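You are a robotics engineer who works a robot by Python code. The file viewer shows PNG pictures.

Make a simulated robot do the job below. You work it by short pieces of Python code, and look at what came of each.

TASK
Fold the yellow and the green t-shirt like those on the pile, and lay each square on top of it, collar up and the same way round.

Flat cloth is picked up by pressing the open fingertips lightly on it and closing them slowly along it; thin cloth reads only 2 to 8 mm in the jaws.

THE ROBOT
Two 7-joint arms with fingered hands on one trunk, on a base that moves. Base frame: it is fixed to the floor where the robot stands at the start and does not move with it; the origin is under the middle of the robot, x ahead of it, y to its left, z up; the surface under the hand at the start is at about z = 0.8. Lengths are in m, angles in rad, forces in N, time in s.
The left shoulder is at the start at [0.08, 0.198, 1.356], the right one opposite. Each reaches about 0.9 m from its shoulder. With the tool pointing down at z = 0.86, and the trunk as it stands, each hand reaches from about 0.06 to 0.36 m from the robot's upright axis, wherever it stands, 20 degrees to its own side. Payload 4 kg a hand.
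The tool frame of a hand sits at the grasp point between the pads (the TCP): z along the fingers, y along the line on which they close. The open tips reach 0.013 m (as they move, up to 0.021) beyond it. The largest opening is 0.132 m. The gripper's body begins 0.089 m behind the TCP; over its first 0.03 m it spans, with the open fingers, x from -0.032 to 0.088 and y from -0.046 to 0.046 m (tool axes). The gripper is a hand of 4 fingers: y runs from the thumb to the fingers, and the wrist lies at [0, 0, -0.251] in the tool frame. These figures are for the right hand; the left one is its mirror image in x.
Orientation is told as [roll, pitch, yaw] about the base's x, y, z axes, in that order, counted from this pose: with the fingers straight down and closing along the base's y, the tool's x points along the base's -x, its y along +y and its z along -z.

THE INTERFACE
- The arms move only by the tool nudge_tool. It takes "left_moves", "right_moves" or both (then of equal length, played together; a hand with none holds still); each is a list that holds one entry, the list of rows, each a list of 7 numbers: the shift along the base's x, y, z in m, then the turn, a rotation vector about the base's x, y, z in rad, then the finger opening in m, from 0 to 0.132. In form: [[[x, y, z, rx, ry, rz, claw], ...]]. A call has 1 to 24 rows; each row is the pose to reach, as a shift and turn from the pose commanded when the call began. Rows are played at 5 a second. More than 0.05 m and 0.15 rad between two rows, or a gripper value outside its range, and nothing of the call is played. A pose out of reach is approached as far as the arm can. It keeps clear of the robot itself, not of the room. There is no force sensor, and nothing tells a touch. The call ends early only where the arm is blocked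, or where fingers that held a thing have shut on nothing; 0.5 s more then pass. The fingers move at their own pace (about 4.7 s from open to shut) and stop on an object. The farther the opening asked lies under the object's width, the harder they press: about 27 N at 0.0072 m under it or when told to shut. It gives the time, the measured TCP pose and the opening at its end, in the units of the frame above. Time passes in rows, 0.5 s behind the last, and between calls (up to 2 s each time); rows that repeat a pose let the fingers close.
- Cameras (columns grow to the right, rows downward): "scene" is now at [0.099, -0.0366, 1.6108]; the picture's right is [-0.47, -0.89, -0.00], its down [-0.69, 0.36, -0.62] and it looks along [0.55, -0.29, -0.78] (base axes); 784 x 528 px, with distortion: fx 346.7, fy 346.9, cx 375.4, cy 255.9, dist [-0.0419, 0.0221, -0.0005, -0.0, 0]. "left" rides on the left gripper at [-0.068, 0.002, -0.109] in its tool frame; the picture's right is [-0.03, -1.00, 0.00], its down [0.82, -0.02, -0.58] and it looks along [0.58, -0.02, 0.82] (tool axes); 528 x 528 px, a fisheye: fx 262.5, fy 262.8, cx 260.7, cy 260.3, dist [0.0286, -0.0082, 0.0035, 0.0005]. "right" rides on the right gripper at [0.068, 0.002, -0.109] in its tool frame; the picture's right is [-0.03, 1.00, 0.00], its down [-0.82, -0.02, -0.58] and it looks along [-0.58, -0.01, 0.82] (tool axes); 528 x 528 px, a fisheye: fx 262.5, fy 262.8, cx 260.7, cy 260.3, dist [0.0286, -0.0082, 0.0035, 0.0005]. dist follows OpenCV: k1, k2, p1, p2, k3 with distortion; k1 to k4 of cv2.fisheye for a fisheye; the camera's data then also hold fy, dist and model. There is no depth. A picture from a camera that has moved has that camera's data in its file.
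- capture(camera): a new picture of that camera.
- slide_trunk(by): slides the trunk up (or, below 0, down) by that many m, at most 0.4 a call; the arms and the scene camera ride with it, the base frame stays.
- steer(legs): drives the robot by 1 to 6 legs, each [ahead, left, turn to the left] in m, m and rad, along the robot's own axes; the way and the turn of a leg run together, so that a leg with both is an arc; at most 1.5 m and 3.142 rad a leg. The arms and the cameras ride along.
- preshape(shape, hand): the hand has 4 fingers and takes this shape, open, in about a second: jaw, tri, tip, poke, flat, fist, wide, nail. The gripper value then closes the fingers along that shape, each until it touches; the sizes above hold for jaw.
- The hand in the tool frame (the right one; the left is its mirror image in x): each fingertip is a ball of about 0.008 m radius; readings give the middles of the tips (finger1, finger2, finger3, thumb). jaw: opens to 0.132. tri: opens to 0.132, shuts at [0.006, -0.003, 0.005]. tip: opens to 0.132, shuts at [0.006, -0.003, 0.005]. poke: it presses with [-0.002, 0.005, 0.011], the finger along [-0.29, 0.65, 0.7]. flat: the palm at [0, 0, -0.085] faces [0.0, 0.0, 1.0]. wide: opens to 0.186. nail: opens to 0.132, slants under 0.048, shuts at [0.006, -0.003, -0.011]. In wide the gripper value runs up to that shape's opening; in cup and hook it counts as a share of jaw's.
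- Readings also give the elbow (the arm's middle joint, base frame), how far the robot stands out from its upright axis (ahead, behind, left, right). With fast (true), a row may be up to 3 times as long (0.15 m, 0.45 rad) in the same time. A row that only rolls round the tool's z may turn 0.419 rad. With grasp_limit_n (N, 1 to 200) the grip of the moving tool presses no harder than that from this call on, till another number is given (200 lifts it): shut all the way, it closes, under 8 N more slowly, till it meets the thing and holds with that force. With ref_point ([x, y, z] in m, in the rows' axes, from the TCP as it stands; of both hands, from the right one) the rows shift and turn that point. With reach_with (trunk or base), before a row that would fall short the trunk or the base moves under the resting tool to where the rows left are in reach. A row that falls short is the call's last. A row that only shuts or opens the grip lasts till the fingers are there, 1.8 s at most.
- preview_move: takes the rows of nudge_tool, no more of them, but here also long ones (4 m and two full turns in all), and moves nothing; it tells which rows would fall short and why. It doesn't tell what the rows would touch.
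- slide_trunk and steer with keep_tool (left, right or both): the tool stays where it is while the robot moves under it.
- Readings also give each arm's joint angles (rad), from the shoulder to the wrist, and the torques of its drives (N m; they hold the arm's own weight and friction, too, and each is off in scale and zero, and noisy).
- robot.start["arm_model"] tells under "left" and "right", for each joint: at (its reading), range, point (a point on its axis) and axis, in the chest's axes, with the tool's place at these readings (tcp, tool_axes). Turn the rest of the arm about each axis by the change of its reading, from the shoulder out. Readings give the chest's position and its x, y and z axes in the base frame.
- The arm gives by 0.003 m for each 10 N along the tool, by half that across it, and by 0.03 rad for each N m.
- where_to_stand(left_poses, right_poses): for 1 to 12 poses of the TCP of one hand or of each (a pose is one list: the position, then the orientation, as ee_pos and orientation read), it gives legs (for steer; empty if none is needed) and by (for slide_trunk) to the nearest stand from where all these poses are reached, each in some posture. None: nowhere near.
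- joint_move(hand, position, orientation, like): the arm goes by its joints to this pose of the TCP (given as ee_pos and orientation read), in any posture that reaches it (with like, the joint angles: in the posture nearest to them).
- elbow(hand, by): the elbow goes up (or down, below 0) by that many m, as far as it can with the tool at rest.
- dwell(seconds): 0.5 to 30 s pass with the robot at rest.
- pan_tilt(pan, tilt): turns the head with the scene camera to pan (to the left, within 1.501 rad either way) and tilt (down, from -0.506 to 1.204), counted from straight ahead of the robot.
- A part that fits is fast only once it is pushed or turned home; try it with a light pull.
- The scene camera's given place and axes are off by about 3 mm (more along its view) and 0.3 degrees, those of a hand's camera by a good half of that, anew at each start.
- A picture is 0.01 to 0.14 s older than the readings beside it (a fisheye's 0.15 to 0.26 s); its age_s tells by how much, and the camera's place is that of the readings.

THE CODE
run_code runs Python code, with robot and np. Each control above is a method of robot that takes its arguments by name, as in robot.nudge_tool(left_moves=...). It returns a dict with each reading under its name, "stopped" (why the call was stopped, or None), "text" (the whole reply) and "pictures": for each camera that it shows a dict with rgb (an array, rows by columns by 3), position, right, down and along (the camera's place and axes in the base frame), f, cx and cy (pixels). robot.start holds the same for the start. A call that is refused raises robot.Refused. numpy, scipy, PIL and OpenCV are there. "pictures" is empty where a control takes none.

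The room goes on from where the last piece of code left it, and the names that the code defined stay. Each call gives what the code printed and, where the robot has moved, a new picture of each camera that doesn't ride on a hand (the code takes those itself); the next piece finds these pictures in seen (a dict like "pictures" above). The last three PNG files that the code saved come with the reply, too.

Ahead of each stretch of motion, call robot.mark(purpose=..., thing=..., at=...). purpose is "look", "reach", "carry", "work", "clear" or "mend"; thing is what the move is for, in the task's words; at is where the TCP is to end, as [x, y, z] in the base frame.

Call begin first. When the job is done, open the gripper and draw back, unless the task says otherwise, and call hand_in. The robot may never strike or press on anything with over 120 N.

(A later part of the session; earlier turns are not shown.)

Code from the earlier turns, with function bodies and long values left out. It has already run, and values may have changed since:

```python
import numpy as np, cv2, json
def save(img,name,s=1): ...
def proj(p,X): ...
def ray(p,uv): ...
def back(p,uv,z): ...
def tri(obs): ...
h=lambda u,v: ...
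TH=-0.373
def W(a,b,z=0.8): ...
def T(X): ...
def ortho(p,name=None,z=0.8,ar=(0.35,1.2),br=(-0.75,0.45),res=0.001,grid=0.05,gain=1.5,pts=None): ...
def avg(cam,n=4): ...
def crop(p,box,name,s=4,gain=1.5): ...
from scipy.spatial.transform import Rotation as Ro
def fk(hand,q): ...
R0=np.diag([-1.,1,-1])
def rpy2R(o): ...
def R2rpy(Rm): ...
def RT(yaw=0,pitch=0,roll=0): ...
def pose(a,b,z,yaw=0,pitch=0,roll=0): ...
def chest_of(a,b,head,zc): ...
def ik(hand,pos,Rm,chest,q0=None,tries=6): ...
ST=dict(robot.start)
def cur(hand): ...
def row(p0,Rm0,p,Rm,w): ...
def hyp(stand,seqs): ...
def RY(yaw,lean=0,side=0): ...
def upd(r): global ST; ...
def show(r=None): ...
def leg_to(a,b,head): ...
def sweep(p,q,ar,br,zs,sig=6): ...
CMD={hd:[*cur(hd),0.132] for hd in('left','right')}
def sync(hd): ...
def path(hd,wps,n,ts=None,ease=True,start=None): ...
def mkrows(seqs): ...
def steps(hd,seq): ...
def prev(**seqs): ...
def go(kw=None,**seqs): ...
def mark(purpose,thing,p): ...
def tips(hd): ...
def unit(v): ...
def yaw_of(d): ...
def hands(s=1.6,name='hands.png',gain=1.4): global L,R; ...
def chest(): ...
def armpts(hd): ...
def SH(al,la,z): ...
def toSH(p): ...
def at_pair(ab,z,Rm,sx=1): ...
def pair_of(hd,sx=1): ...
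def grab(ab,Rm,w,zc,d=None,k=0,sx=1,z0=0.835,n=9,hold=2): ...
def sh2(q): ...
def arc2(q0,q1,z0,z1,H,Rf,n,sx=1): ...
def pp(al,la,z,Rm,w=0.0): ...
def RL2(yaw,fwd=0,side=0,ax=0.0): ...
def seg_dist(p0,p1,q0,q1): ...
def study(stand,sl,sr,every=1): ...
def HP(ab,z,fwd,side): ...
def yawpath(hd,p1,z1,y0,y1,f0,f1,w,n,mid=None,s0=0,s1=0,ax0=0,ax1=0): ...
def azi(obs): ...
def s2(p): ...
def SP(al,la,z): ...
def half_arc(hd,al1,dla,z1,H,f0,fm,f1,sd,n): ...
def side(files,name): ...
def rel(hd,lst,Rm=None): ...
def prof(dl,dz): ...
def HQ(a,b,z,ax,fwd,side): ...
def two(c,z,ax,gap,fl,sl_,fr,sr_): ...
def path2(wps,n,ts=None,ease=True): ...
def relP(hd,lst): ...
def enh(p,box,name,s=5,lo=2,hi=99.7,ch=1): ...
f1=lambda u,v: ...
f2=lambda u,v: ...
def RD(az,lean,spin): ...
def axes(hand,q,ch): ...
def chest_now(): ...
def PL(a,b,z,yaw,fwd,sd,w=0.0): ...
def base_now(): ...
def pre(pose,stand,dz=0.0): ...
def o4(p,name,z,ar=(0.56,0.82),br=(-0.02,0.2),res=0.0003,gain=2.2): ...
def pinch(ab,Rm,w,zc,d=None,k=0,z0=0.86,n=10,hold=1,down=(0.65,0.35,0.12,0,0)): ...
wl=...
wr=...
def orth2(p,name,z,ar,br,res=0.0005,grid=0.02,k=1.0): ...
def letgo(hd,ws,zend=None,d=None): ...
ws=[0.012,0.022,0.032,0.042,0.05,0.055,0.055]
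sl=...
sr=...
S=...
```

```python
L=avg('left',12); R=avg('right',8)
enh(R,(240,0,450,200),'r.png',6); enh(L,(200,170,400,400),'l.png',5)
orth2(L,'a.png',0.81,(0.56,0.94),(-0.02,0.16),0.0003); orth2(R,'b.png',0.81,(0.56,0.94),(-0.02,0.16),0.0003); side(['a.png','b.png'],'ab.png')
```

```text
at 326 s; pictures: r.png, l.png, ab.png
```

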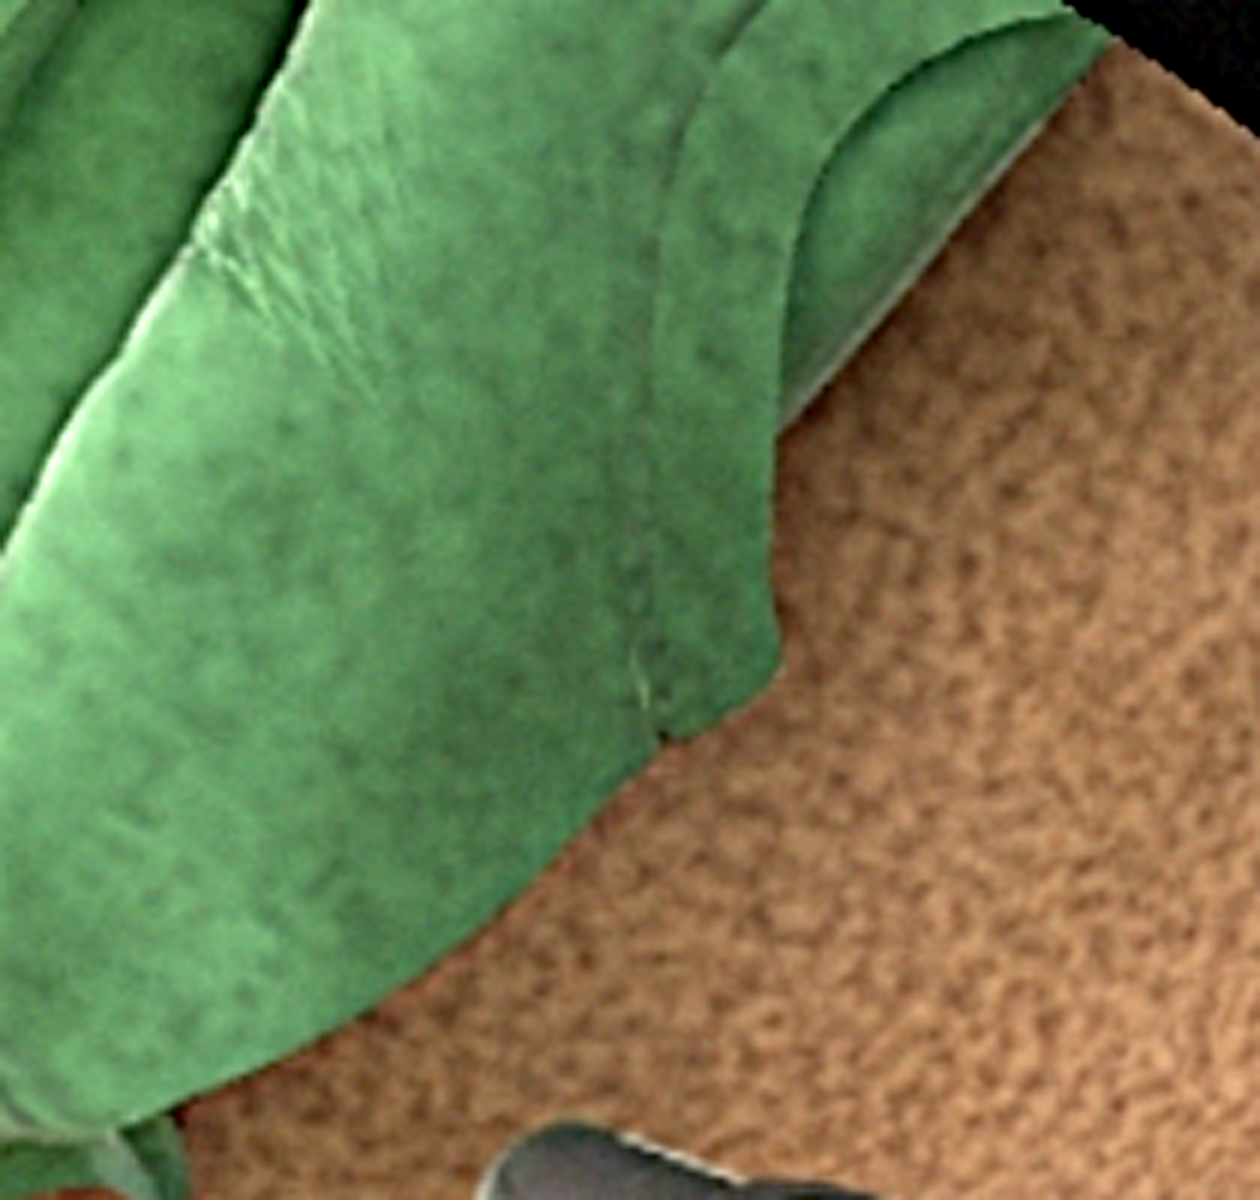

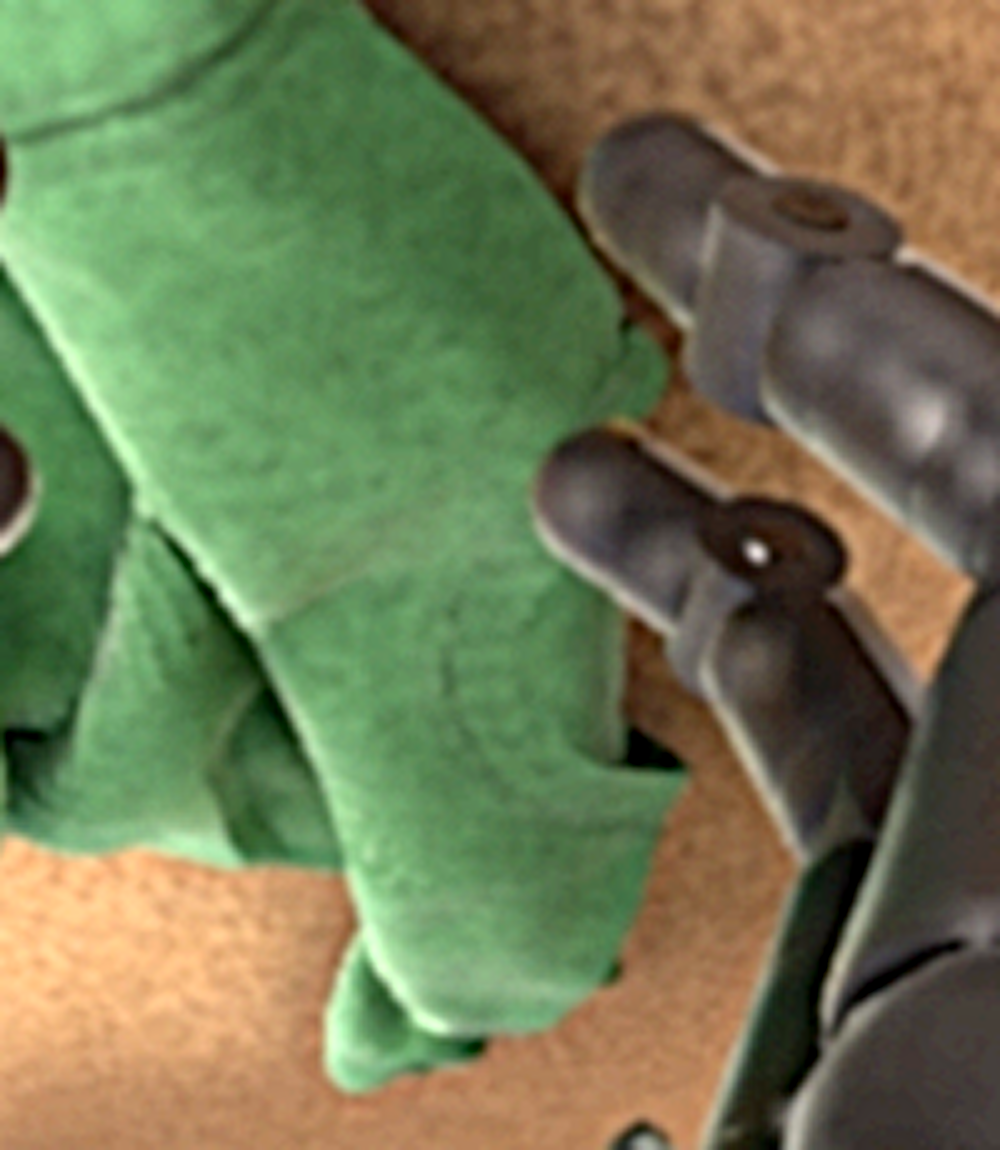

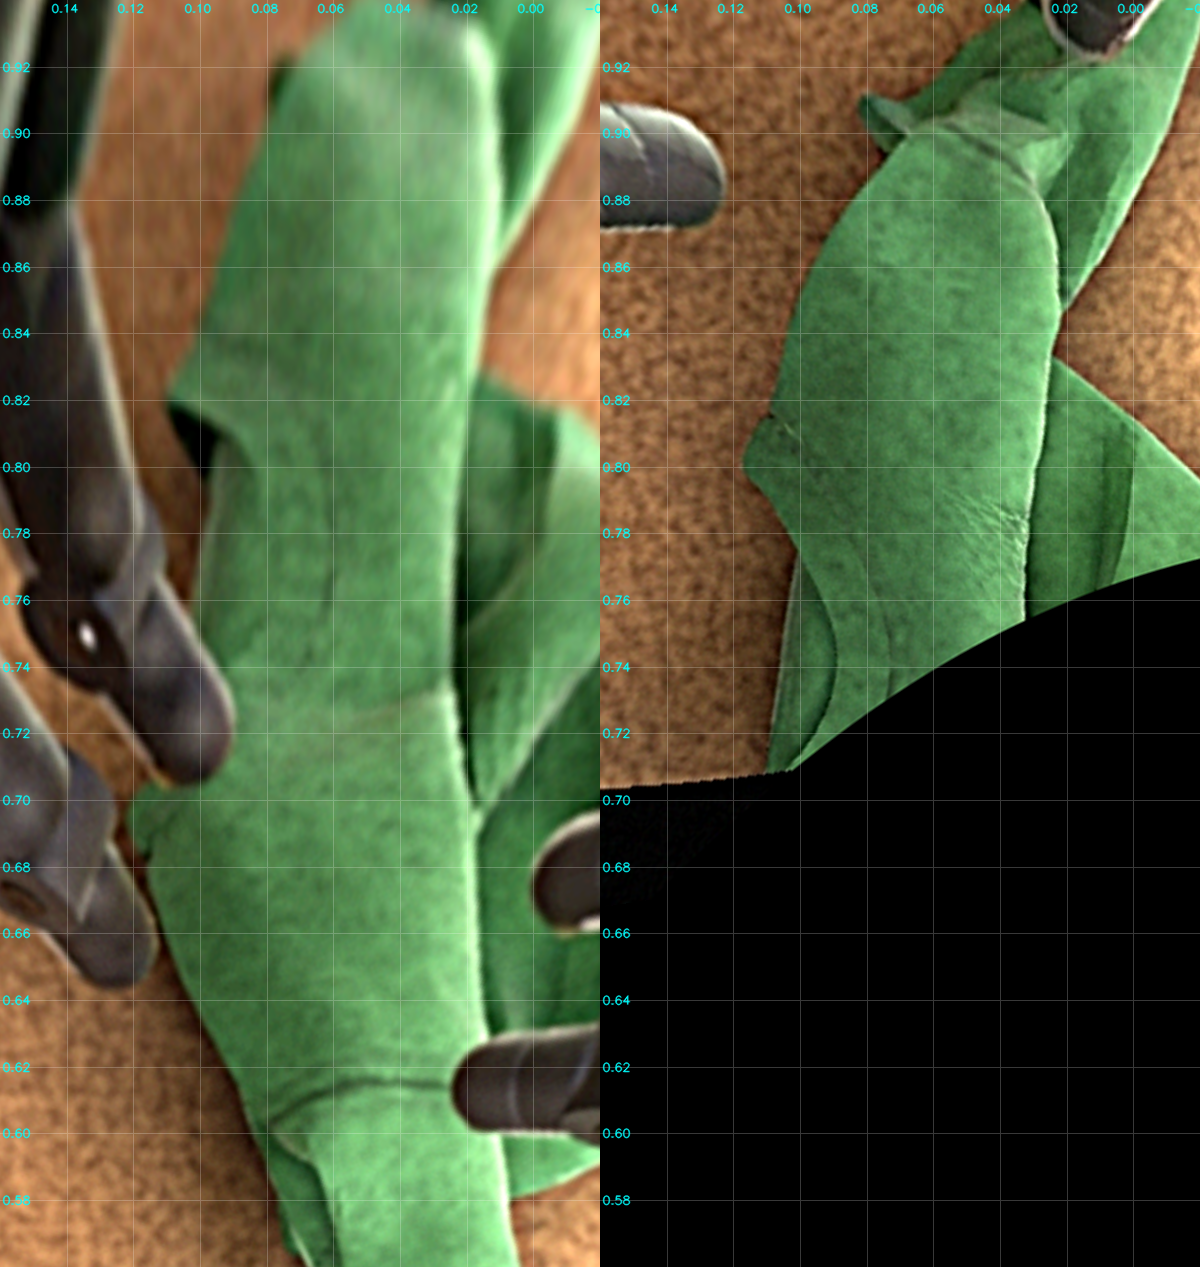

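```python
st=tuple(base_now())+(1.334,)
sl=[(W(0.75,0.10,0.91),RY(np.pi-0.49,-0.1),0),(W(0.872,0.07,0.815),RD(-0.49,0.18,np.pi-0.49),0),(W(0.80,0.24,0.86),RD(0,0.25,np.pi+0.3),0),(W(0.66,0.31,0.85),RD(0.2,0.15,np.pi+1.0),0),(W(0.66,0.31,0.85),RD(0.2,0.15,np.pi+1.0),0)]
sr=[PL(0.70,-0.12,0.93,0.5,0.1,0.1),PL(0.63,-0.10,0.93,0.5,0.1,0.1),PL(0.62,-0.03,0.92,0.6,0.1,0.1),PL(0.62,0.03,0.91,0.8,0.1,0.1),PL(0.63,0.06,0.815,0.9,0.0,0.0)]
study(st,sl,sr)
print('hang')
for yl in (1.5*np.pi,1.5*np.pi-0.3):
    sl=[PL(0.50,0.16,z_,yl,f_,0) for z_,f_ in((1.0,0.4),(1.15,0.7),(1.31,1.0))]+[PL(0.6,0.16,1.15,yl,0.8,0),PL(0.70,0.16,1.0,yl,0.6,0)]
    sr=[PL(0.50,-0.10,z_,np.pi/2,f_,0) for z_,f_ in((1.0,0.4),(1.15,0.7),(1.31,1.0))]+[PL(0.6,-0.10,1.15,np.pi/2,0.8,0),PL(0.70,-0.10,1.0,np.pi/2,0.6,0)]
    study((-0.03,0.0,0.0,1.43),sl,sr)
```

```text
0 l e=0.000 wrist=[0.73 0.11 1.16] q=[-0.6  0.1  0.8  1.1  2.3  2.3  0.3] | r e=0.000 wrist=[ 0.67 -0.15  1.18] q=[ 0.3 -0.8  1.   1.9  2.1  2.6  0.2] gap 0.233
1 l e=0.000 wrist=[0.83 0.09 1.06] q=[-0.6  0.8  0.1  0.5  2.8  1.5  0.8] | r e=0.000 wrist=[ 0.6  -0.13  1.18] q=[ 0.1 -0.9  0.8  2.1  2.2  2.6  0.5] gap 0.234
2 l e=0.000 wrist=[0.74 0.24 1.1 ] q=[-0.3  0.2  0.4  1.1  2.6  1.9  1.1] | r e=0.000 wrist=[ 0.59 -0.06  1.17] q=[-0.3 -0.8  0.8  2.1  2.1  2.6  0.7] gap 0.259
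3 l e=0.000 wrist=[0.62 0.3  1.1 ] q=[-0.1 -0.1  0.6  1.5  2.4  2.2  1.4] | r e=0.000 wrist=[0.59 0.   1.16] q=[-0.5 -0.6  0.8  1.9  2.1  2.6  0.6] gap 0.261
4 l e=0.000 wrist=[0.62 0.3  1.1 ] q=[-0.1 -0.1  0.6  1.5  2.4  2.2  1.4] | r e=0.000 wrist=[0.63 0.06 1.07] q=[-0.5 -0.4  0.6  1.6  2.3  2.3  0.7] gap 0.228
hang
0 l e=0.000 wrist=[0.4  0.16 1.23] q=[-0.1 -0.2  0.6  1.6  2.4  2.   2.6] | r e=0.000 wrist=[ 0.4  -0.1   1.23] q=[-0.3 -0.1  0.6  1.6  2.4  2.  -0.4] gap 0.260
1 l e=0.000 wrist=[0.34 0.16 1.34] q=[-0.1 -0.3  0.8  1.9  2.3  2.1  2.5] | r e=0.000 wrist=[ 0.34 -0.1   1.34] q=[-0.3 -0.2  0.8  1.9  2.2  2.1 -0.5] gap 0.260
2 l e=0.000 wrist=[0.29 0.16 1.45] q=[-0.2 -0.3  1.1  2.   2.2  2.2  2.4] | r e=0.000 wrist=[ 0.29 -0.1   1.45] q=[-0.4 -0.2  1.   1.9  2.   2.2 -0.6] gap 0.260
3 l e=0.000 wrist=[0.42 0.16 1.33] q=[-0.1 -0.1  0.7  1.6  2.5  1.8  2.7] | r e=0.000 wrist=[ 0.42 -0.1   1.33] q=[-0.3 -0.   0.7  1.6  2.4  1.8 -0.4] gap 0.260
4 l e=0.000 wrist=[0.56 0.16 1.21] q=[-0.1  0.4  0.3  1.   2.7  1.4  2.8] | r e=0.000 wrist=[ 0.56 -0.1   1.21] q=[-0.2  0.4  0.3  1.   2.6  1.4 -0.2] gap 0.260
0 l e=0.000 wrist=[0.4  0.16 1.23] q=[-0.1 -0.2  0.6  1.6  2.4  2.   2.3] | r e=0.000 wrist=[ 0.4  -0.1   1.23] q=[-0.3 -0.1  0.6  1.6  2.4  2.  -0.4] gap 0.260
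1 l e=0.000 wrist=[0.34 0.16 1.34] q=[-0.1 -0.3  0.8  1.9  2.3  2.1  2.2] | r e=0.000 wrist=[ 0.34 -0.1   1.34] q=[-0.3 -0.2  0.8  1.9  2.2  2.1 -0.5] gap 0.260
2 l e=0.000 wrist=[0.29 0.16 1.45] q=[-0.2 -0.3  1.1  2.   2.2  2.2  2.1] | r e=0.000 wrist=[ 0.29 -0.1   1.45] q=[-0.4 -0.2  1.   1.9  2.   2.2 -0.6] gap 0.260
3 l e=0.000 wrist=[0.42 0.16 1.33] q=[-0.1 -0.1  0.7  1.6  2.5  1.8  2.4] | r e=0.000 wrist=[ 0.42 -0.1   1.33] q=[-0.3 -0.   0.7  1.6  2.4  1.8 -0.4] gap 0.260
4 l e=0.000 wrist=[0.56 0.16 1.21] q=[-0.1  0.4  0.4  1.   2.7  1.4  2.5] | r e=0.000 wrist=[ 0.56 -0.1   1.21] q=[-0.2  0.4  0.3  1.   2.6  1.4 -0.2] gap 0.260
at 326 s; pictures: none, as the robot has not moved
```

```python
R2,L2,S2_=R,L,S
stand=(0.275,-0.04,0.02)
mark('reach','green t-shirt',W(0.84,0.085,0.88))
r=upd(robot.steer(legs=[leg_to(*stand)],keep_tool='left')); print(r['stopped'])
sync('left'); sync('right'); show()
R3=avg('right',6)
sl=path('left',[(W(0.835,0.085,0.885),RD(-0.3,0.12,np.pi-0.3),0.038)],10)
sr=path('right',[(W(0.75,-0.15,0.94),RY(0.25,0.15),0.055),(W(0.63,-0.09,0.95),RY(0.6,0.1),0.05)],10,ts=[1,2.1])
if r['stopped'] is None and prev(left=sl,right=sr):
    ok=go(left=sl,right=sr); show(); hands()
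    enh(R3,(264,0,528,264),'r3.png',4)
```

```text
None
t=330.2 stop=None base a,b,head=[ 0.277 -0.04   0.009] chest z=1.337
 left tcp=[0.6156 0.073  0.9005] rpy=[-0.012  0.047  2.789] w=0.0542 elbow=[0.323 0.167 1.06 ]
   q=[-0.333, -0.731, 1.004, 1.719, 2.122, 2.529, 0.527] tau=[0.3, 4.16, 11.54, 5.44, -0.03, -0.1, 0.03]
 right tcp=[ 0.8484 -0.1903  0.9103] rpy=[ 0.016 -0.278 -0.042] w=0.0540 elbow=[ 0.492 -0.223  1.043]
   q=[-0.099, 0.11, 0.419, 1.525, 2.327, 2.217, 0.927] tau=[0.36, 17.02, 8.19, 4.87, 0.15, -0.07, 0.04]

{'left': (np.float64(0.028), 0.011), 'right': (np.float64(0.031), 0.086)} every row is in reach
t=333.1 stop=None base a,b,head=[ 0.277 -0.04   0.009] chest z=1.337
 left tcp=[0.8352 0.0855 0.8847] rpy=[-2.000e-03  1.150e-01  2.843e+00] w=0.0393 elbow=[0.508 0.135 1.072]
   q=[-0.154, 0.084, 0.672, 1.14, 2.365, 2.225, 0.621] tau=[0.76, 13.23, 14.07, 5.88, 0.11, -0.17, 0.03]
 right tcp=[ 0.6302 -0.0895  0.9503] rpy=[ 0.    -0.105  0.596] w=0.0504 elbow=[ 0.366 -0.235  1.061]
   q=[-0.483, -0.602, 1.033, 1.73, 1.876, 2.84, 0.201] tau=[1.14, 7.5, 7.57, 4.15, 0.15, 0.21, 0.01]
at 333 s; pictures: scene, hands.png, r3.png
```

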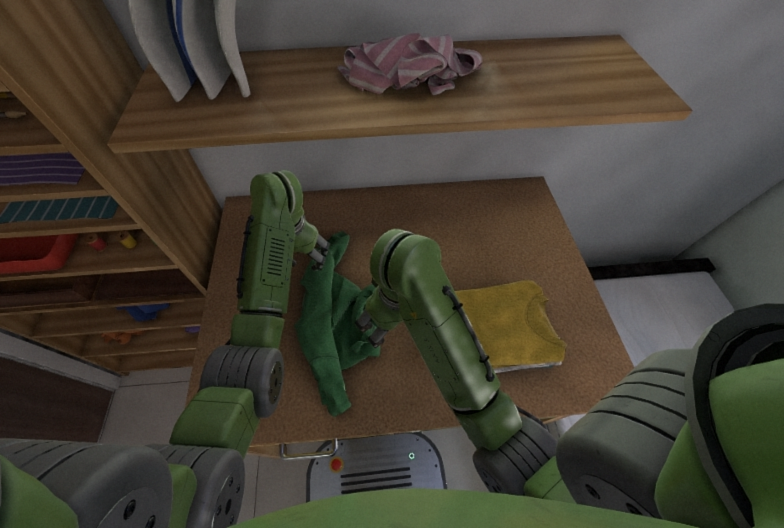

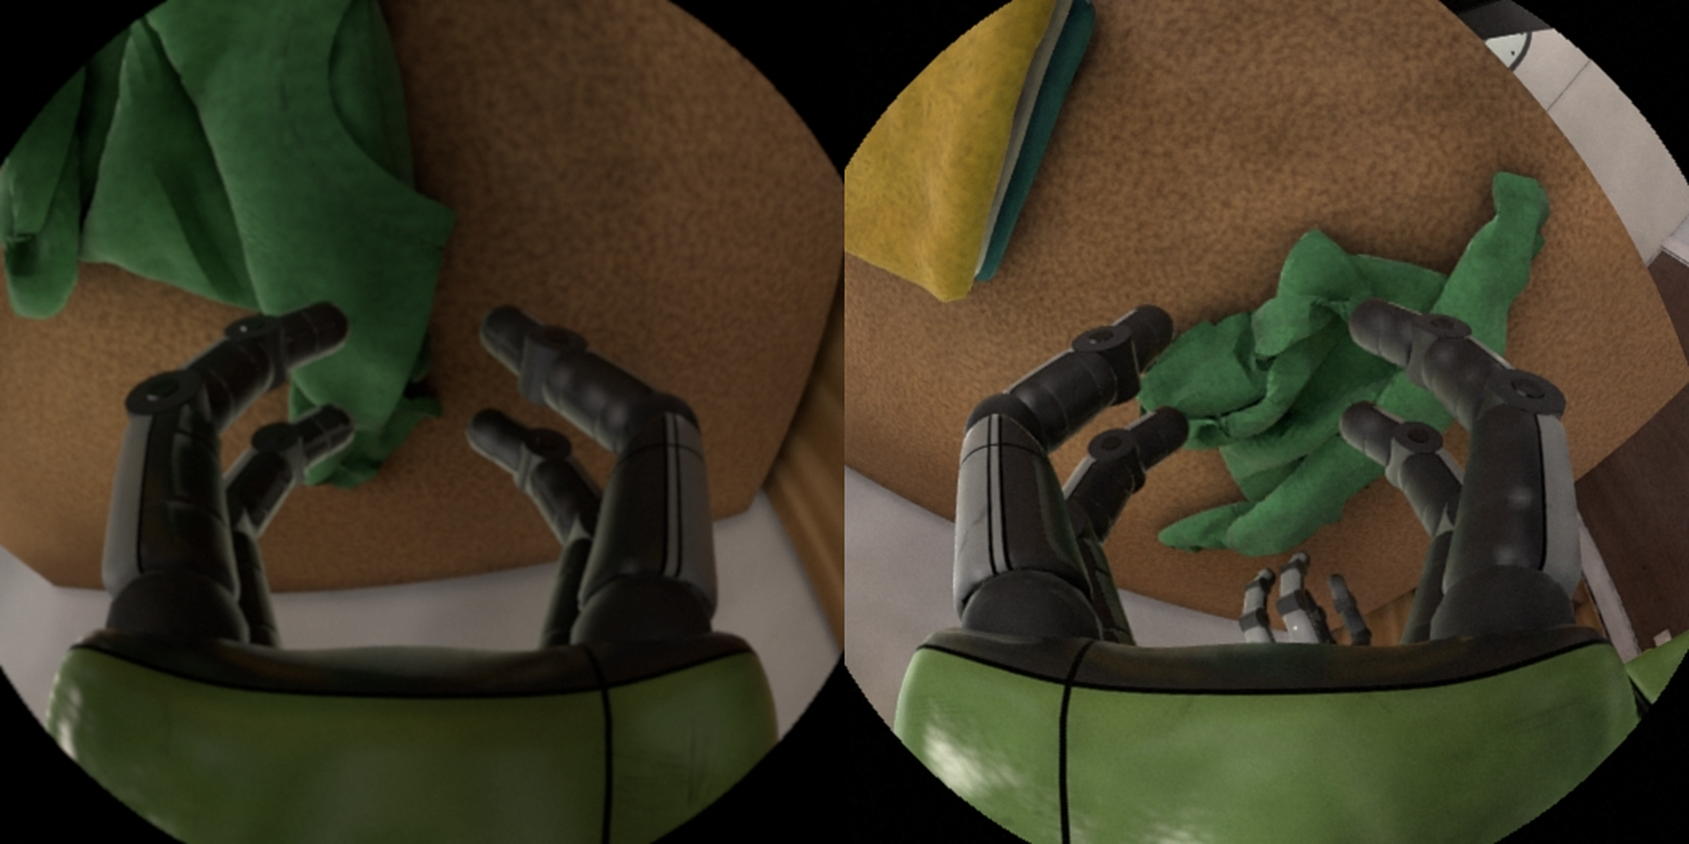

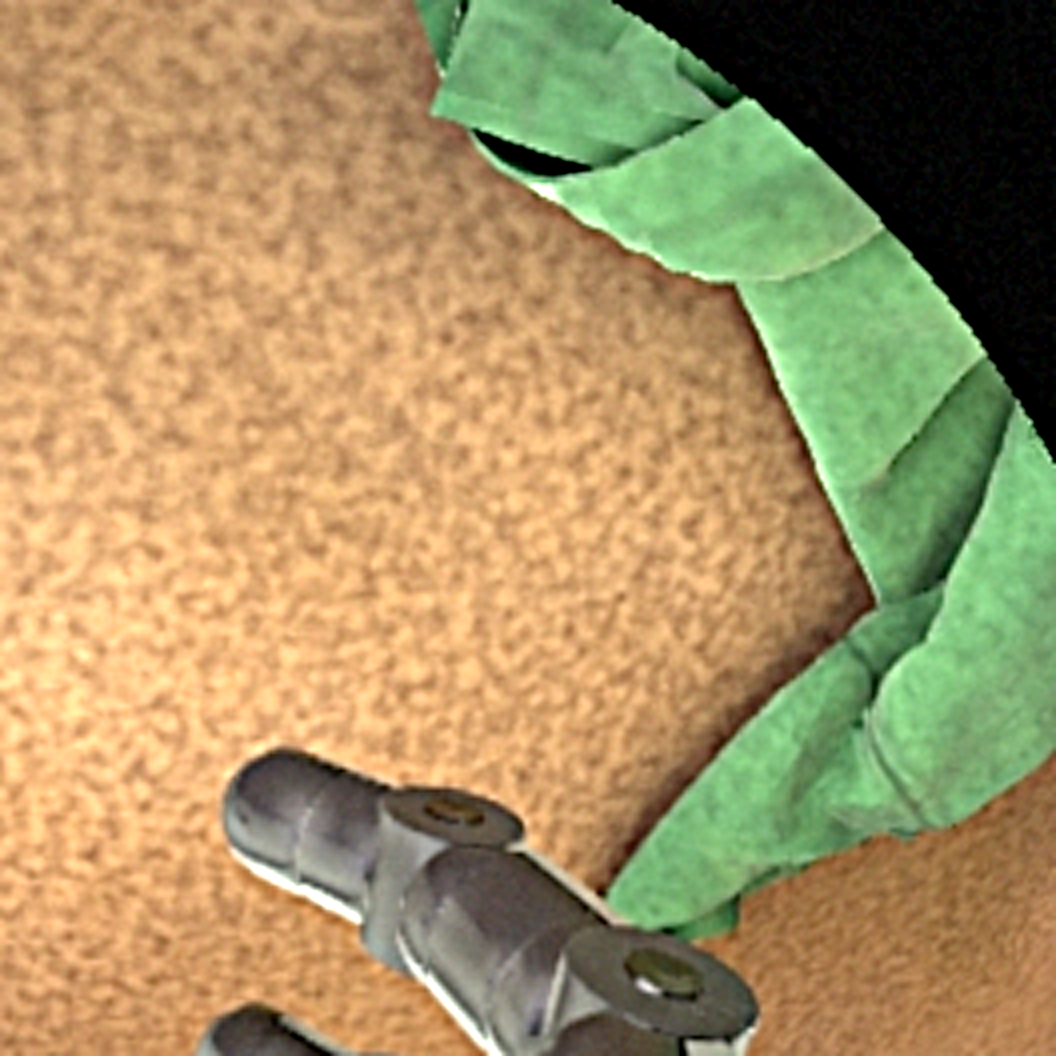

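```python
L=avg('left',10); S=avg('scene',12); R=avg('right',6)
enh(L,(150,90,320,320),'l.png',6)
orth2(L,'a.png',0.81,(0.74,0.96),(-0.02,0.14),0.00025); orth2(R2,'b.png',0.81,(0.74,0.96),(-0.02,0.14),0.00025); orth2(S,'c.png',0.81,(0.74,0.96),(-0.02,0.14),0.00025); side(['a.png','b.png','c.png'],'ab.png')
for p_ in (L,R2,S,L2): print(np.round(T(p_['position']),3))
```

```text
[0.757 0.108 0.987]
[0.776 0.017 0.997]
[ 0.379 -0.047  1.585]
[0.545 0.097 1.008]
at 333 s; pictures: l.png, ab.png
```

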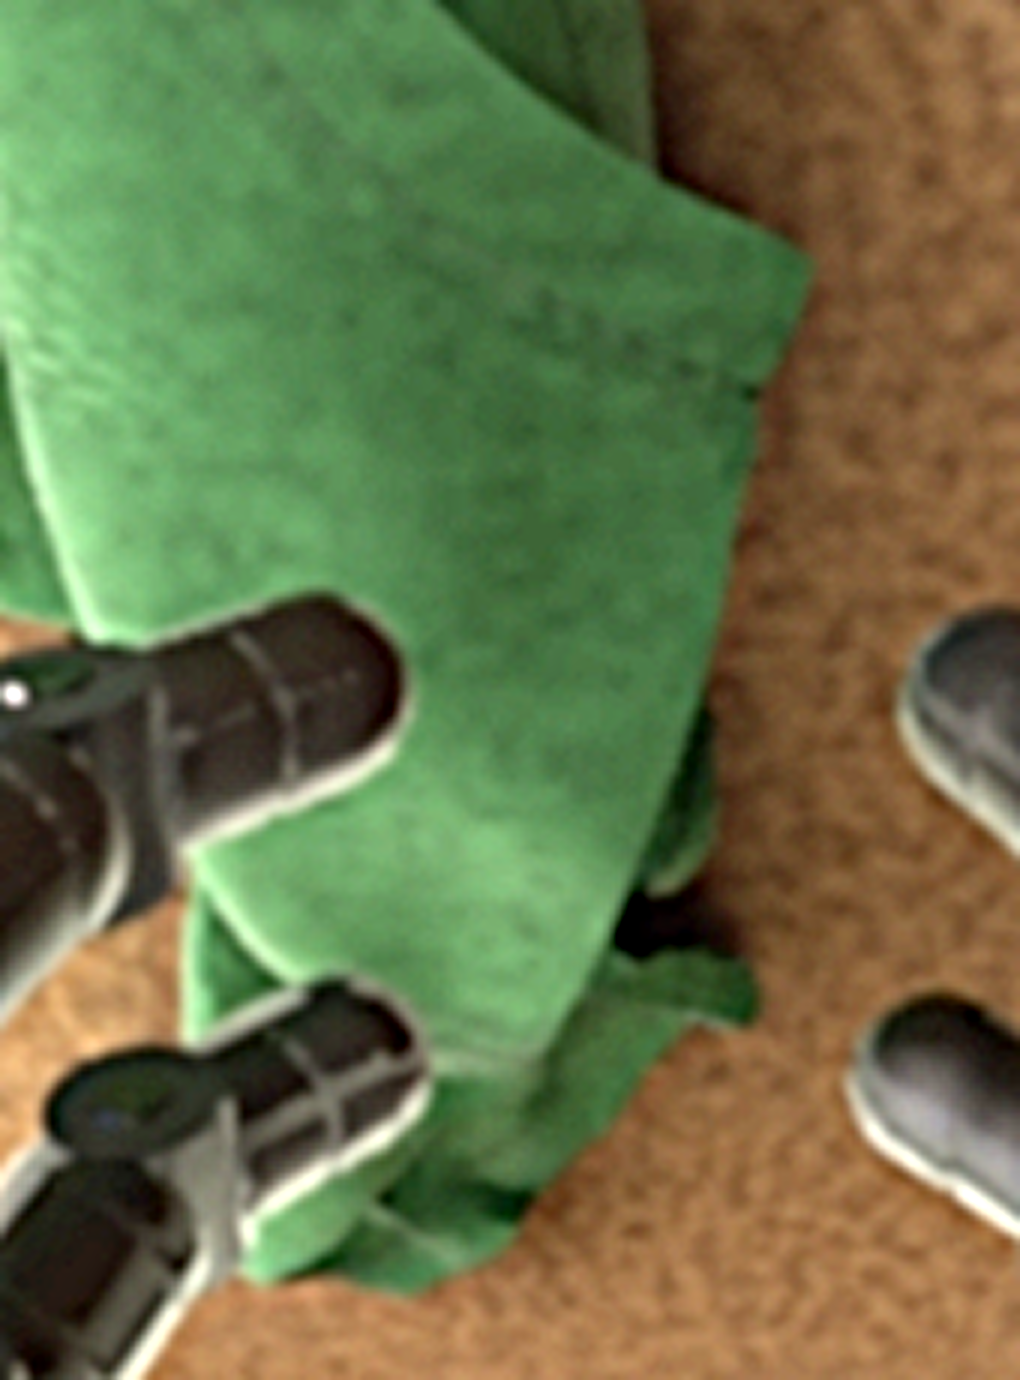

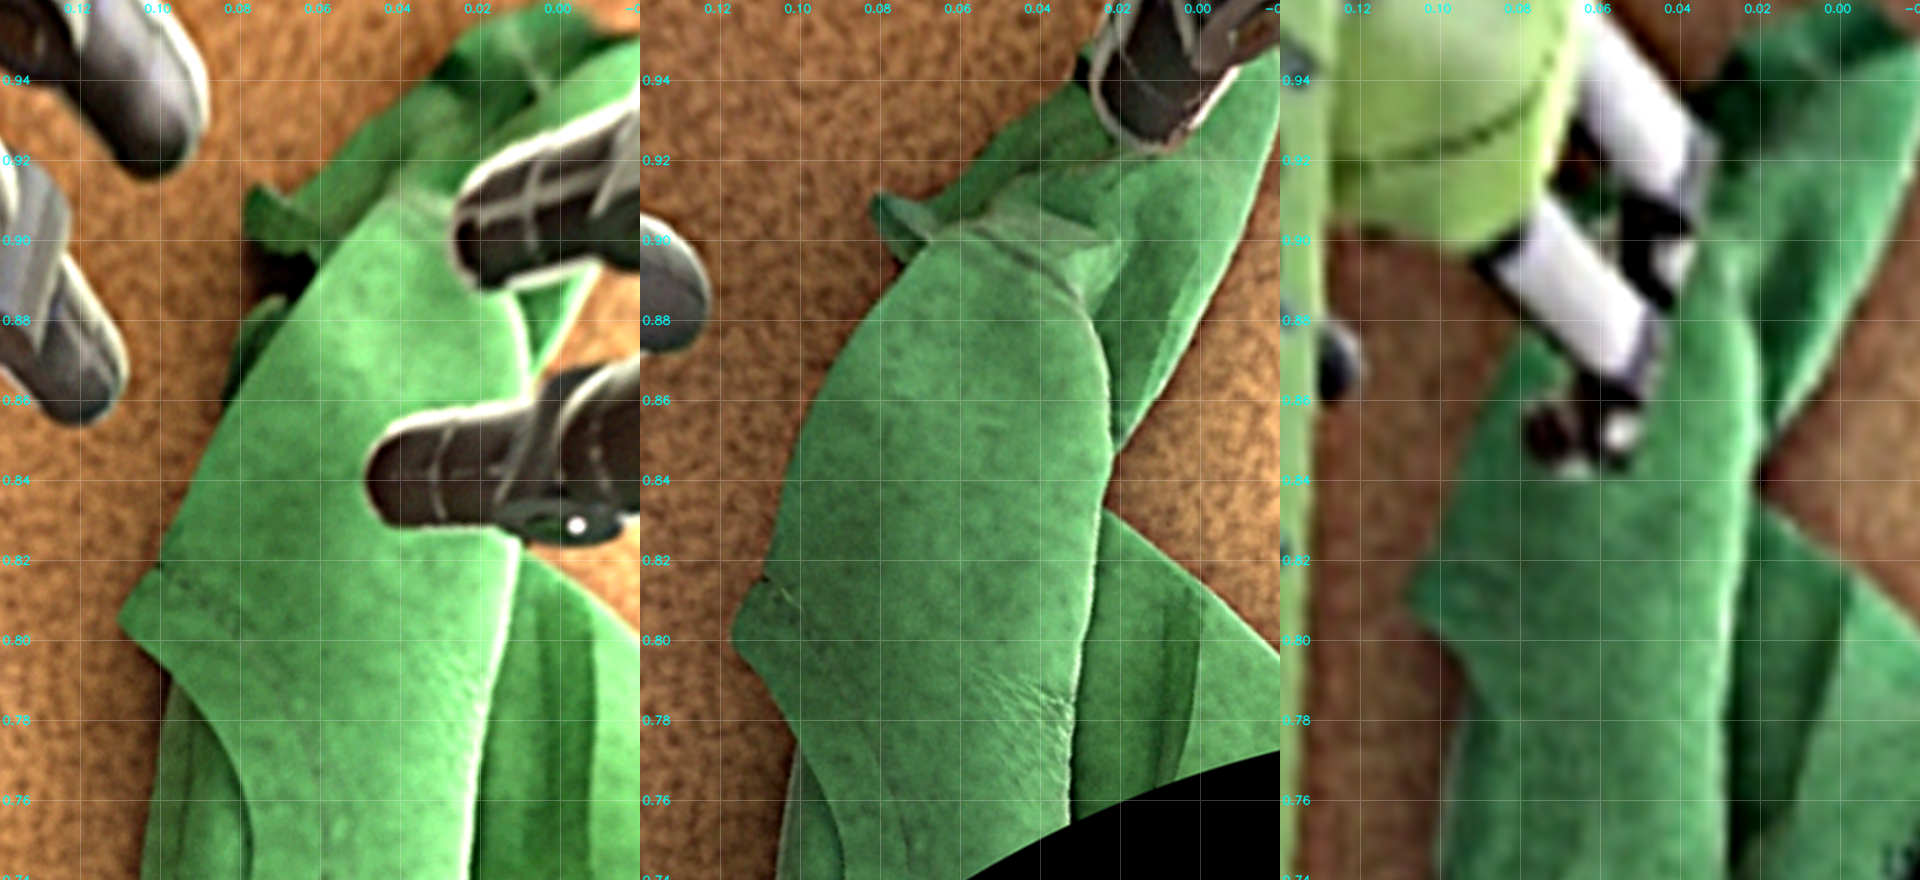

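```python
def edge_grasp(Rm,inner,out_dir,w,n=10):
    "inner: table coords of the middle of the two inner ball centres; out_dir: rough direction (table) to the outer tips"
    u=Rm[:,1]*np.sign(T(Rm[:,1])[:2]@np.array(out_dir))
    def P(wi): return W(*inner)+u*(0.008+max(wi,0.004)/2)-Rm@np.array([0,0,0.005])
    return [(P(w*(1-i/n)),Rm,w*(1-i/n)) for i in range(n+1)]
def balls(pose):
    p,Rm,w=pose; return np.round(T(np.array([p+Rm@np.array([sx*0.018,sy*(0.008+w/2),0.005]) for sy in(1,-1) for sx in(1,-1)])),3)
nn=np.array([-0.46,-0.888])
for tilt,fw in[(0.6,0.22),(0.5,0.3),(0.45,0.3),(0.4,0.3)]:
    Rm=(Ro.from_euler('z',TH-0.48)*Ro.from_euler('y',-fw)*Ro.from_euler('x',-tilt)*Ro.from_euler('z',np.pi)).as_matrix()@R0
    inner=np.r_[np.array([0.845,0.085])+0.039*nn,0.817+0.062*np.sin(tilt)*np.cos(fw)]
    g=edge_grasp(Rm,inner,-nn,0.046)
    up=lambda p,dz:(p[0]+[0,0,dz],p[1],p[2])
    sl=path('left',[up(g[0],0.035),g[0]],10,ts=[2,3])+[g[0]]+g[1:]+[g[-1]]
    print(tilt,balls(g[0]).tolist(),balls(g[-1]).tolist()); prev(left=sl)
```

```text
0.6 [[0.843, 0.042, 0.855], [0.811, 0.058, 0.847], [0.873, 0.084, 0.821], [0.842, 0.1, 0.813]] [[0.844, 0.044, 0.854], [0.812, 0.06, 0.846], [0.851, 0.054, 0.845], [0.82, 0.071, 0.837]]
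{'left': (np.float64(0.011), 0.126)} left hand would fall short: row 7, 8, 9, 10, 11, 12, 13, 14, 15, 16, 17, 18, 19, 20, 21, 22 (row 7: joint 5 at its end (1 is at the shoulder); short by 0.006 m and 0.035 rad; another posture of the arm reaches the last pose; with reach_with the robot looks for a place from which the rows are in reach)
0.5 [[0.842, 0.042, 0.851], [0.812, 0.058, 0.84], [0.875, 0.087, 0.822], [0.845, 0.103, 0.812]] [[0.843, 0.044, 0.85], [0.813, 0.06, 0.839], [0.852, 0.055, 0.842], [0.821, 0.071, 0.832]]
{'left': (np.float64(0.011), 0.113)} left hand would fall short: row 7, 8, 9, 10, 11, 12, 13, 14, 15, 16, 17, 18, 19, 20, 21, 22 (row 7: joint 5 at its end (1 is at the shoulder); short by 0.007 m and 0.052 rad; another posture of the arm reaches the last pose; with reach_with the robot looks for a place from which the rows are in reach)
0.45 [[0.842, 0.042, 0.848], [0.812, 0.058, 0.837], [0.875, 0.088, 0.822], [0.845, 0.104, 0.812]] [[0.843, 0.044, 0.847], [0.813, 0.06, 0.837], [0.852, 0.056, 0.841], [0.821, 0.072, 0.83]]
{'left': (np.float64(0.011), 0.105)} left hand would fall short: row 7, 8, 9, 10, 11, 12, 13, 14, 15, 16, 17, 18, 19, 20, 21, 22 (row 7: joint 5 at its end (1 is at the shoulder); short by 0.005 m and 0.017 rad; another posture of the arm reaches the last pose; with reach_with the robot looks for a place from which the rows are in reach)
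0.4 [[0.842, 0.042, 0.845], [0.812, 0.058, 0.835], [0.875, 0.09, 0.822], [0.845, 0.106, 0.812]] [[0.843, 0.044, 0.845], [0.813, 0.06, 0.834], [0.852, 0.056, 0.839], [0.821, 0.072, 0.828]]
{'left': (np.float64(0.011), 0.096)} left hand would fall short: row 8, 9, 10, 11, 12, 13, 14, 15, 16, 17, 18, 19, 20, 21, 22 (row 8: joint 5 at its end (1 is at the shoulder); short by 0.011 m and 0.0 rad; another posture of the arm reaches the last pose; with reach_with the robot looks for a place from which the rows are in reach)
at 333 s; pictures: scene
```

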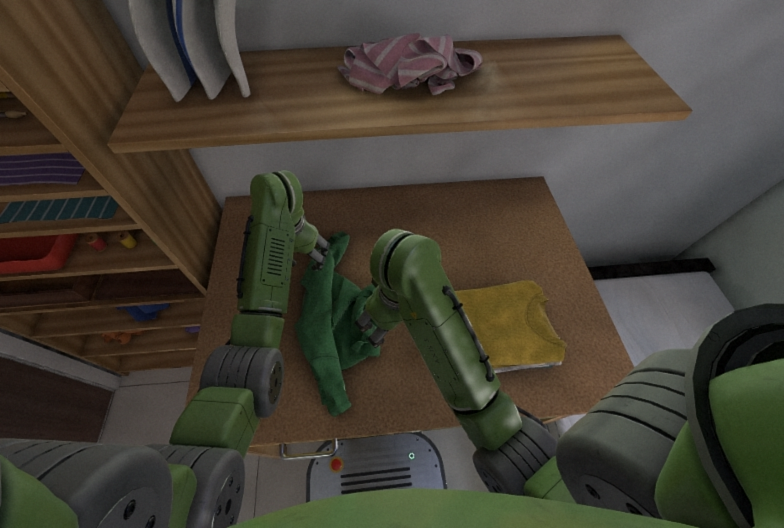

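```python
b0=tuple(base_now())
for zc_ in(1.337,1.29,1.25):
  for tilt,fw in[(0.5,0.22),(0.5,0.1),(0.35,0.2),(0.35,0.1),(0.25,0.15)]:
    Rm=(Ro.from_euler('z',TH-0.48)*Ro.from_euler('y',-fw)*Ro.from_euler('x',-tilt)*Ro.from_euler('z',np.pi)).as_matrix()@R0
    inner=np.r_[np.array([0.845,0.085])+0.039*nn,0.817+0.062*np.sin(tilt)*np.cos(fw)]
    g=edge_grasp(Rm,inner,-nn,0.046)
    e,q,pt=ik('left',g[0][0],Rm,chest_of(*b0,zc_),np.array(ST['left_joint angles']),tries=1)
    print(zc_,tilt,fw,round(e,4),np.round(q,2))
```

```text
1.337 0.5 0.22 0.0153 [ 0.07  0.61 -0.21  1.29  2.83  2.25  0.23]
1.337 0.5 0.1 0.0001 [0.06 0.58 0.03 1.   2.83 2.22 0.27]
1.337 0.35 0.2 0.0 [0.02 0.33 0.27 1.1  2.83 2.09 0.36]
1.337 0.35 0.1 0.0 [0.   0.34 0.43 0.86 2.77 2.11 0.37]
1.337 0.25 0.15 0.0 [-0.03  0.24  0.48  0.97  2.75  2.04  0.44]
1.29 0.5 0.22 0.0 [0.08 0.4  0.26 1.11 2.83 2.33 0.21]
1.29 0.5 0.1 0.0 [0.06 0.4  0.48 0.81 2.76 2.34 0.23]
1.29 0.35 0.2 0.0 [0.02 0.22 0.56 1.   2.76 2.22 0.32]
1.29 0.35 0.1 0.0 [0.   0.3  0.55 0.9  2.67 2.3  0.3 ]
1.29 0.25 0.15 0.0 [-0.03  0.2   0.59  1.01  2.65  2.22  0.37]
1.25 0.5 0.22 0.0 [0.08 0.28 0.6  0.94 2.79 2.41 0.19]
1.25 0.5 0.1 0.0 [0.06 0.36 0.6  0.81 2.66 2.5  0.16]
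1.25 0.35 0.2 0.0 [0.02 0.2  0.66 1.02 2.67 2.37 0.26]
1.25 0.35 0.1 0.0 [0.   0.28 0.67 0.9  2.57 2.45 0.23]
1.25 0.25 0.15 0.0 [-0.03  0.19  0.7   1.01  2.55  2.37  0.29]
at 333 s; pictures: none, as the robot has not moved
```

```python
tilt,fw=0.35,0.1
Rm=(Ro.from_euler('z',TH-0.48)*Ro.from_euler('y',-fw)*Ro.from_euler('x',-tilt)*Ro.from_euler('z',np.pi)).as_matrix()@R0
inner=np.r_[np.array([0.845,0.085])+0.041*nn,0.838]
g=edge_grasp(Rm,inner,-nn,0.046)
sl=path('left',[up(g[0],0.035),g[0]],9,ts=[2,3])+[g[0]]+g[1:]+[g[-1]]*2
print(balls(g[0]).tolist(),balls(g[-1]).tolist())
if prev(left=sl):
    mark('reach','green t-shirt',g[-1][0]); ok=go(left=sl); show(); print(np.round(tips('left'),3)); hands()
```

```text
[[0.842, 0.04, 0.84], [0.81, 0.057, 0.836], [0.871, 0.091, 0.819], [0.839, 0.108, 0.815]] [[0.843, 0.042, 0.839], [0.811, 0.058, 0.836], [0.85, 0.055, 0.834], [0.819, 0.072, 0.83]]
{'left': (np.float64(0.012), 0.088)} every row is in reach
t=337.8 stop=None base a,b,head=[ 0.277 -0.04   0.009] chest z=1.337
 left tcp=[0.831  0.059  0.8391] rpy=[0.349 0.101 2.665] w=0.0143 elbow=[0.541 0.152 1.078]
   q=[-0.035, 0.271, 0.485, 0.922, 2.752, 2.157, 0.396] tau=[0.78, 15.48, 13.82, 5.24, 0.49, 0.23, -0.01]
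 right tcp=[ 0.6303 -0.0894  0.9502] rpy=[ 0.    -0.103  0.596] w=0.0504 elbow=[ 0.366 -0.235  1.061]
   q=[-0.483, -0.602, 1.033, 1.73, 1.876, 2.84, 0.201] tau=[0.8, 7.26, 7.31, 4.09, 0.16, 0.08, 0.0]

[[0.812 0.061 0.838]
 [0.842 0.044 0.842]
 [0.85  0.057 0.837]
 [0.818 0.075 0.832]]
at 340 s; pictures: scene, hands.png
```

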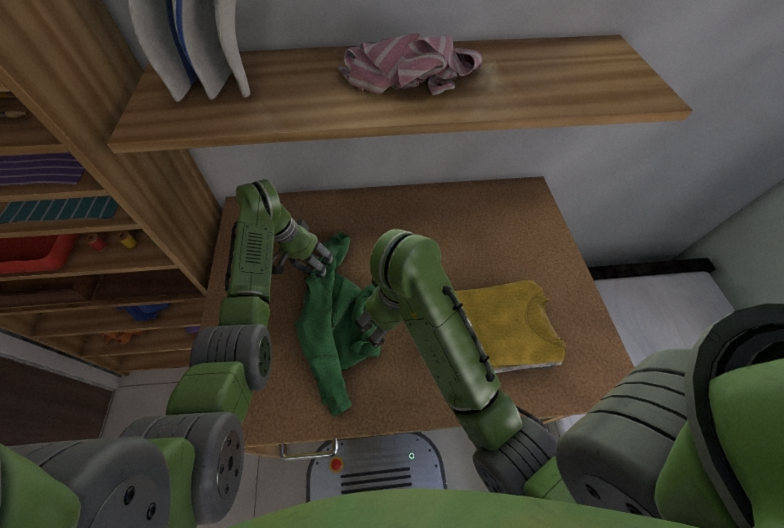

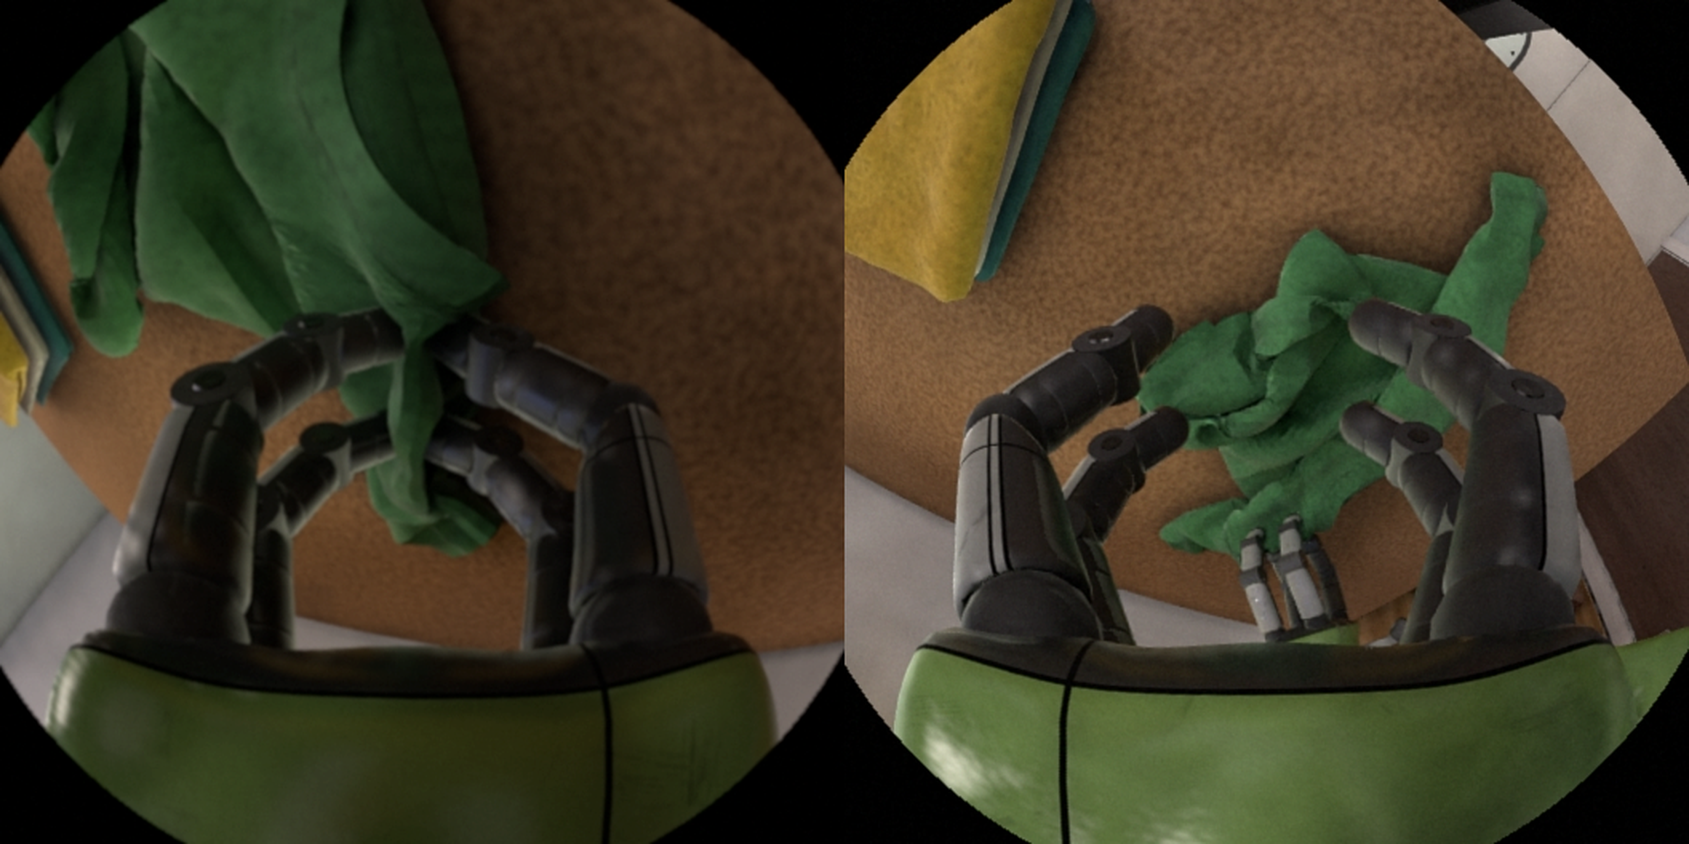

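```python
sl=path('left',[(W(0.825,0.13,0.875),RL2(2.95,0.15,-0.15),0.0),(W(0.78,0.215,0.90),RL2(3.5,0.2,0.0),0.0),(W(0.70,0.27,0.915),RL2(4.15,0.2,0.05),0.0)],16,ts=[1,2.1,3.3])
sr=path('right',[(W(0.62,0.02,0.935),RL2(1.1,0.12,0.1),0.052)],16)
if prev(left=sl,right=sr):
    mark('carry','green t-shirt',sl[-1][0]); ok=go(left=sl,right=sr); show(); hands()
    S=avg('scene',8); enh(S,(200,230,420,450),'s.png',5)
```

```text
{'left': (np.float64(0.026), 0.134), 'right': (np.float64(0.009), 0.04)} every row is in reach
t=346.6 stop=None base a,b,head=[ 0.277 -0.04   0.009] chest z=1.341
 left tcp=[0.6994 0.2699 0.9155] rpy=[ 0.14   0.153 -2.125] w=0.0133 elbow=[0.382 0.167 1.037]
   q=[0.309, -0.36, 0.691, 1.775, 2.213, 2.442, 1.319] tau=[0.44, 7.78, 12.26, 5.42, -0.01, -0.13, -0.03]
 right tcp=[0.6201 0.0208 0.9348] rpy=[-0.059 -0.145  1.106] w=0.0504 elbow=[ 0.39  -0.207  1.063]
   q=[-0.777, -0.445, 0.979, 1.555, 2.138, 2.508, 0.264] tau=[0.91, 9.36, 7.85, 4.92, 0.22, 0.03, 0.03]
at 350 s; pictures: scene, hands.png, s.png
```

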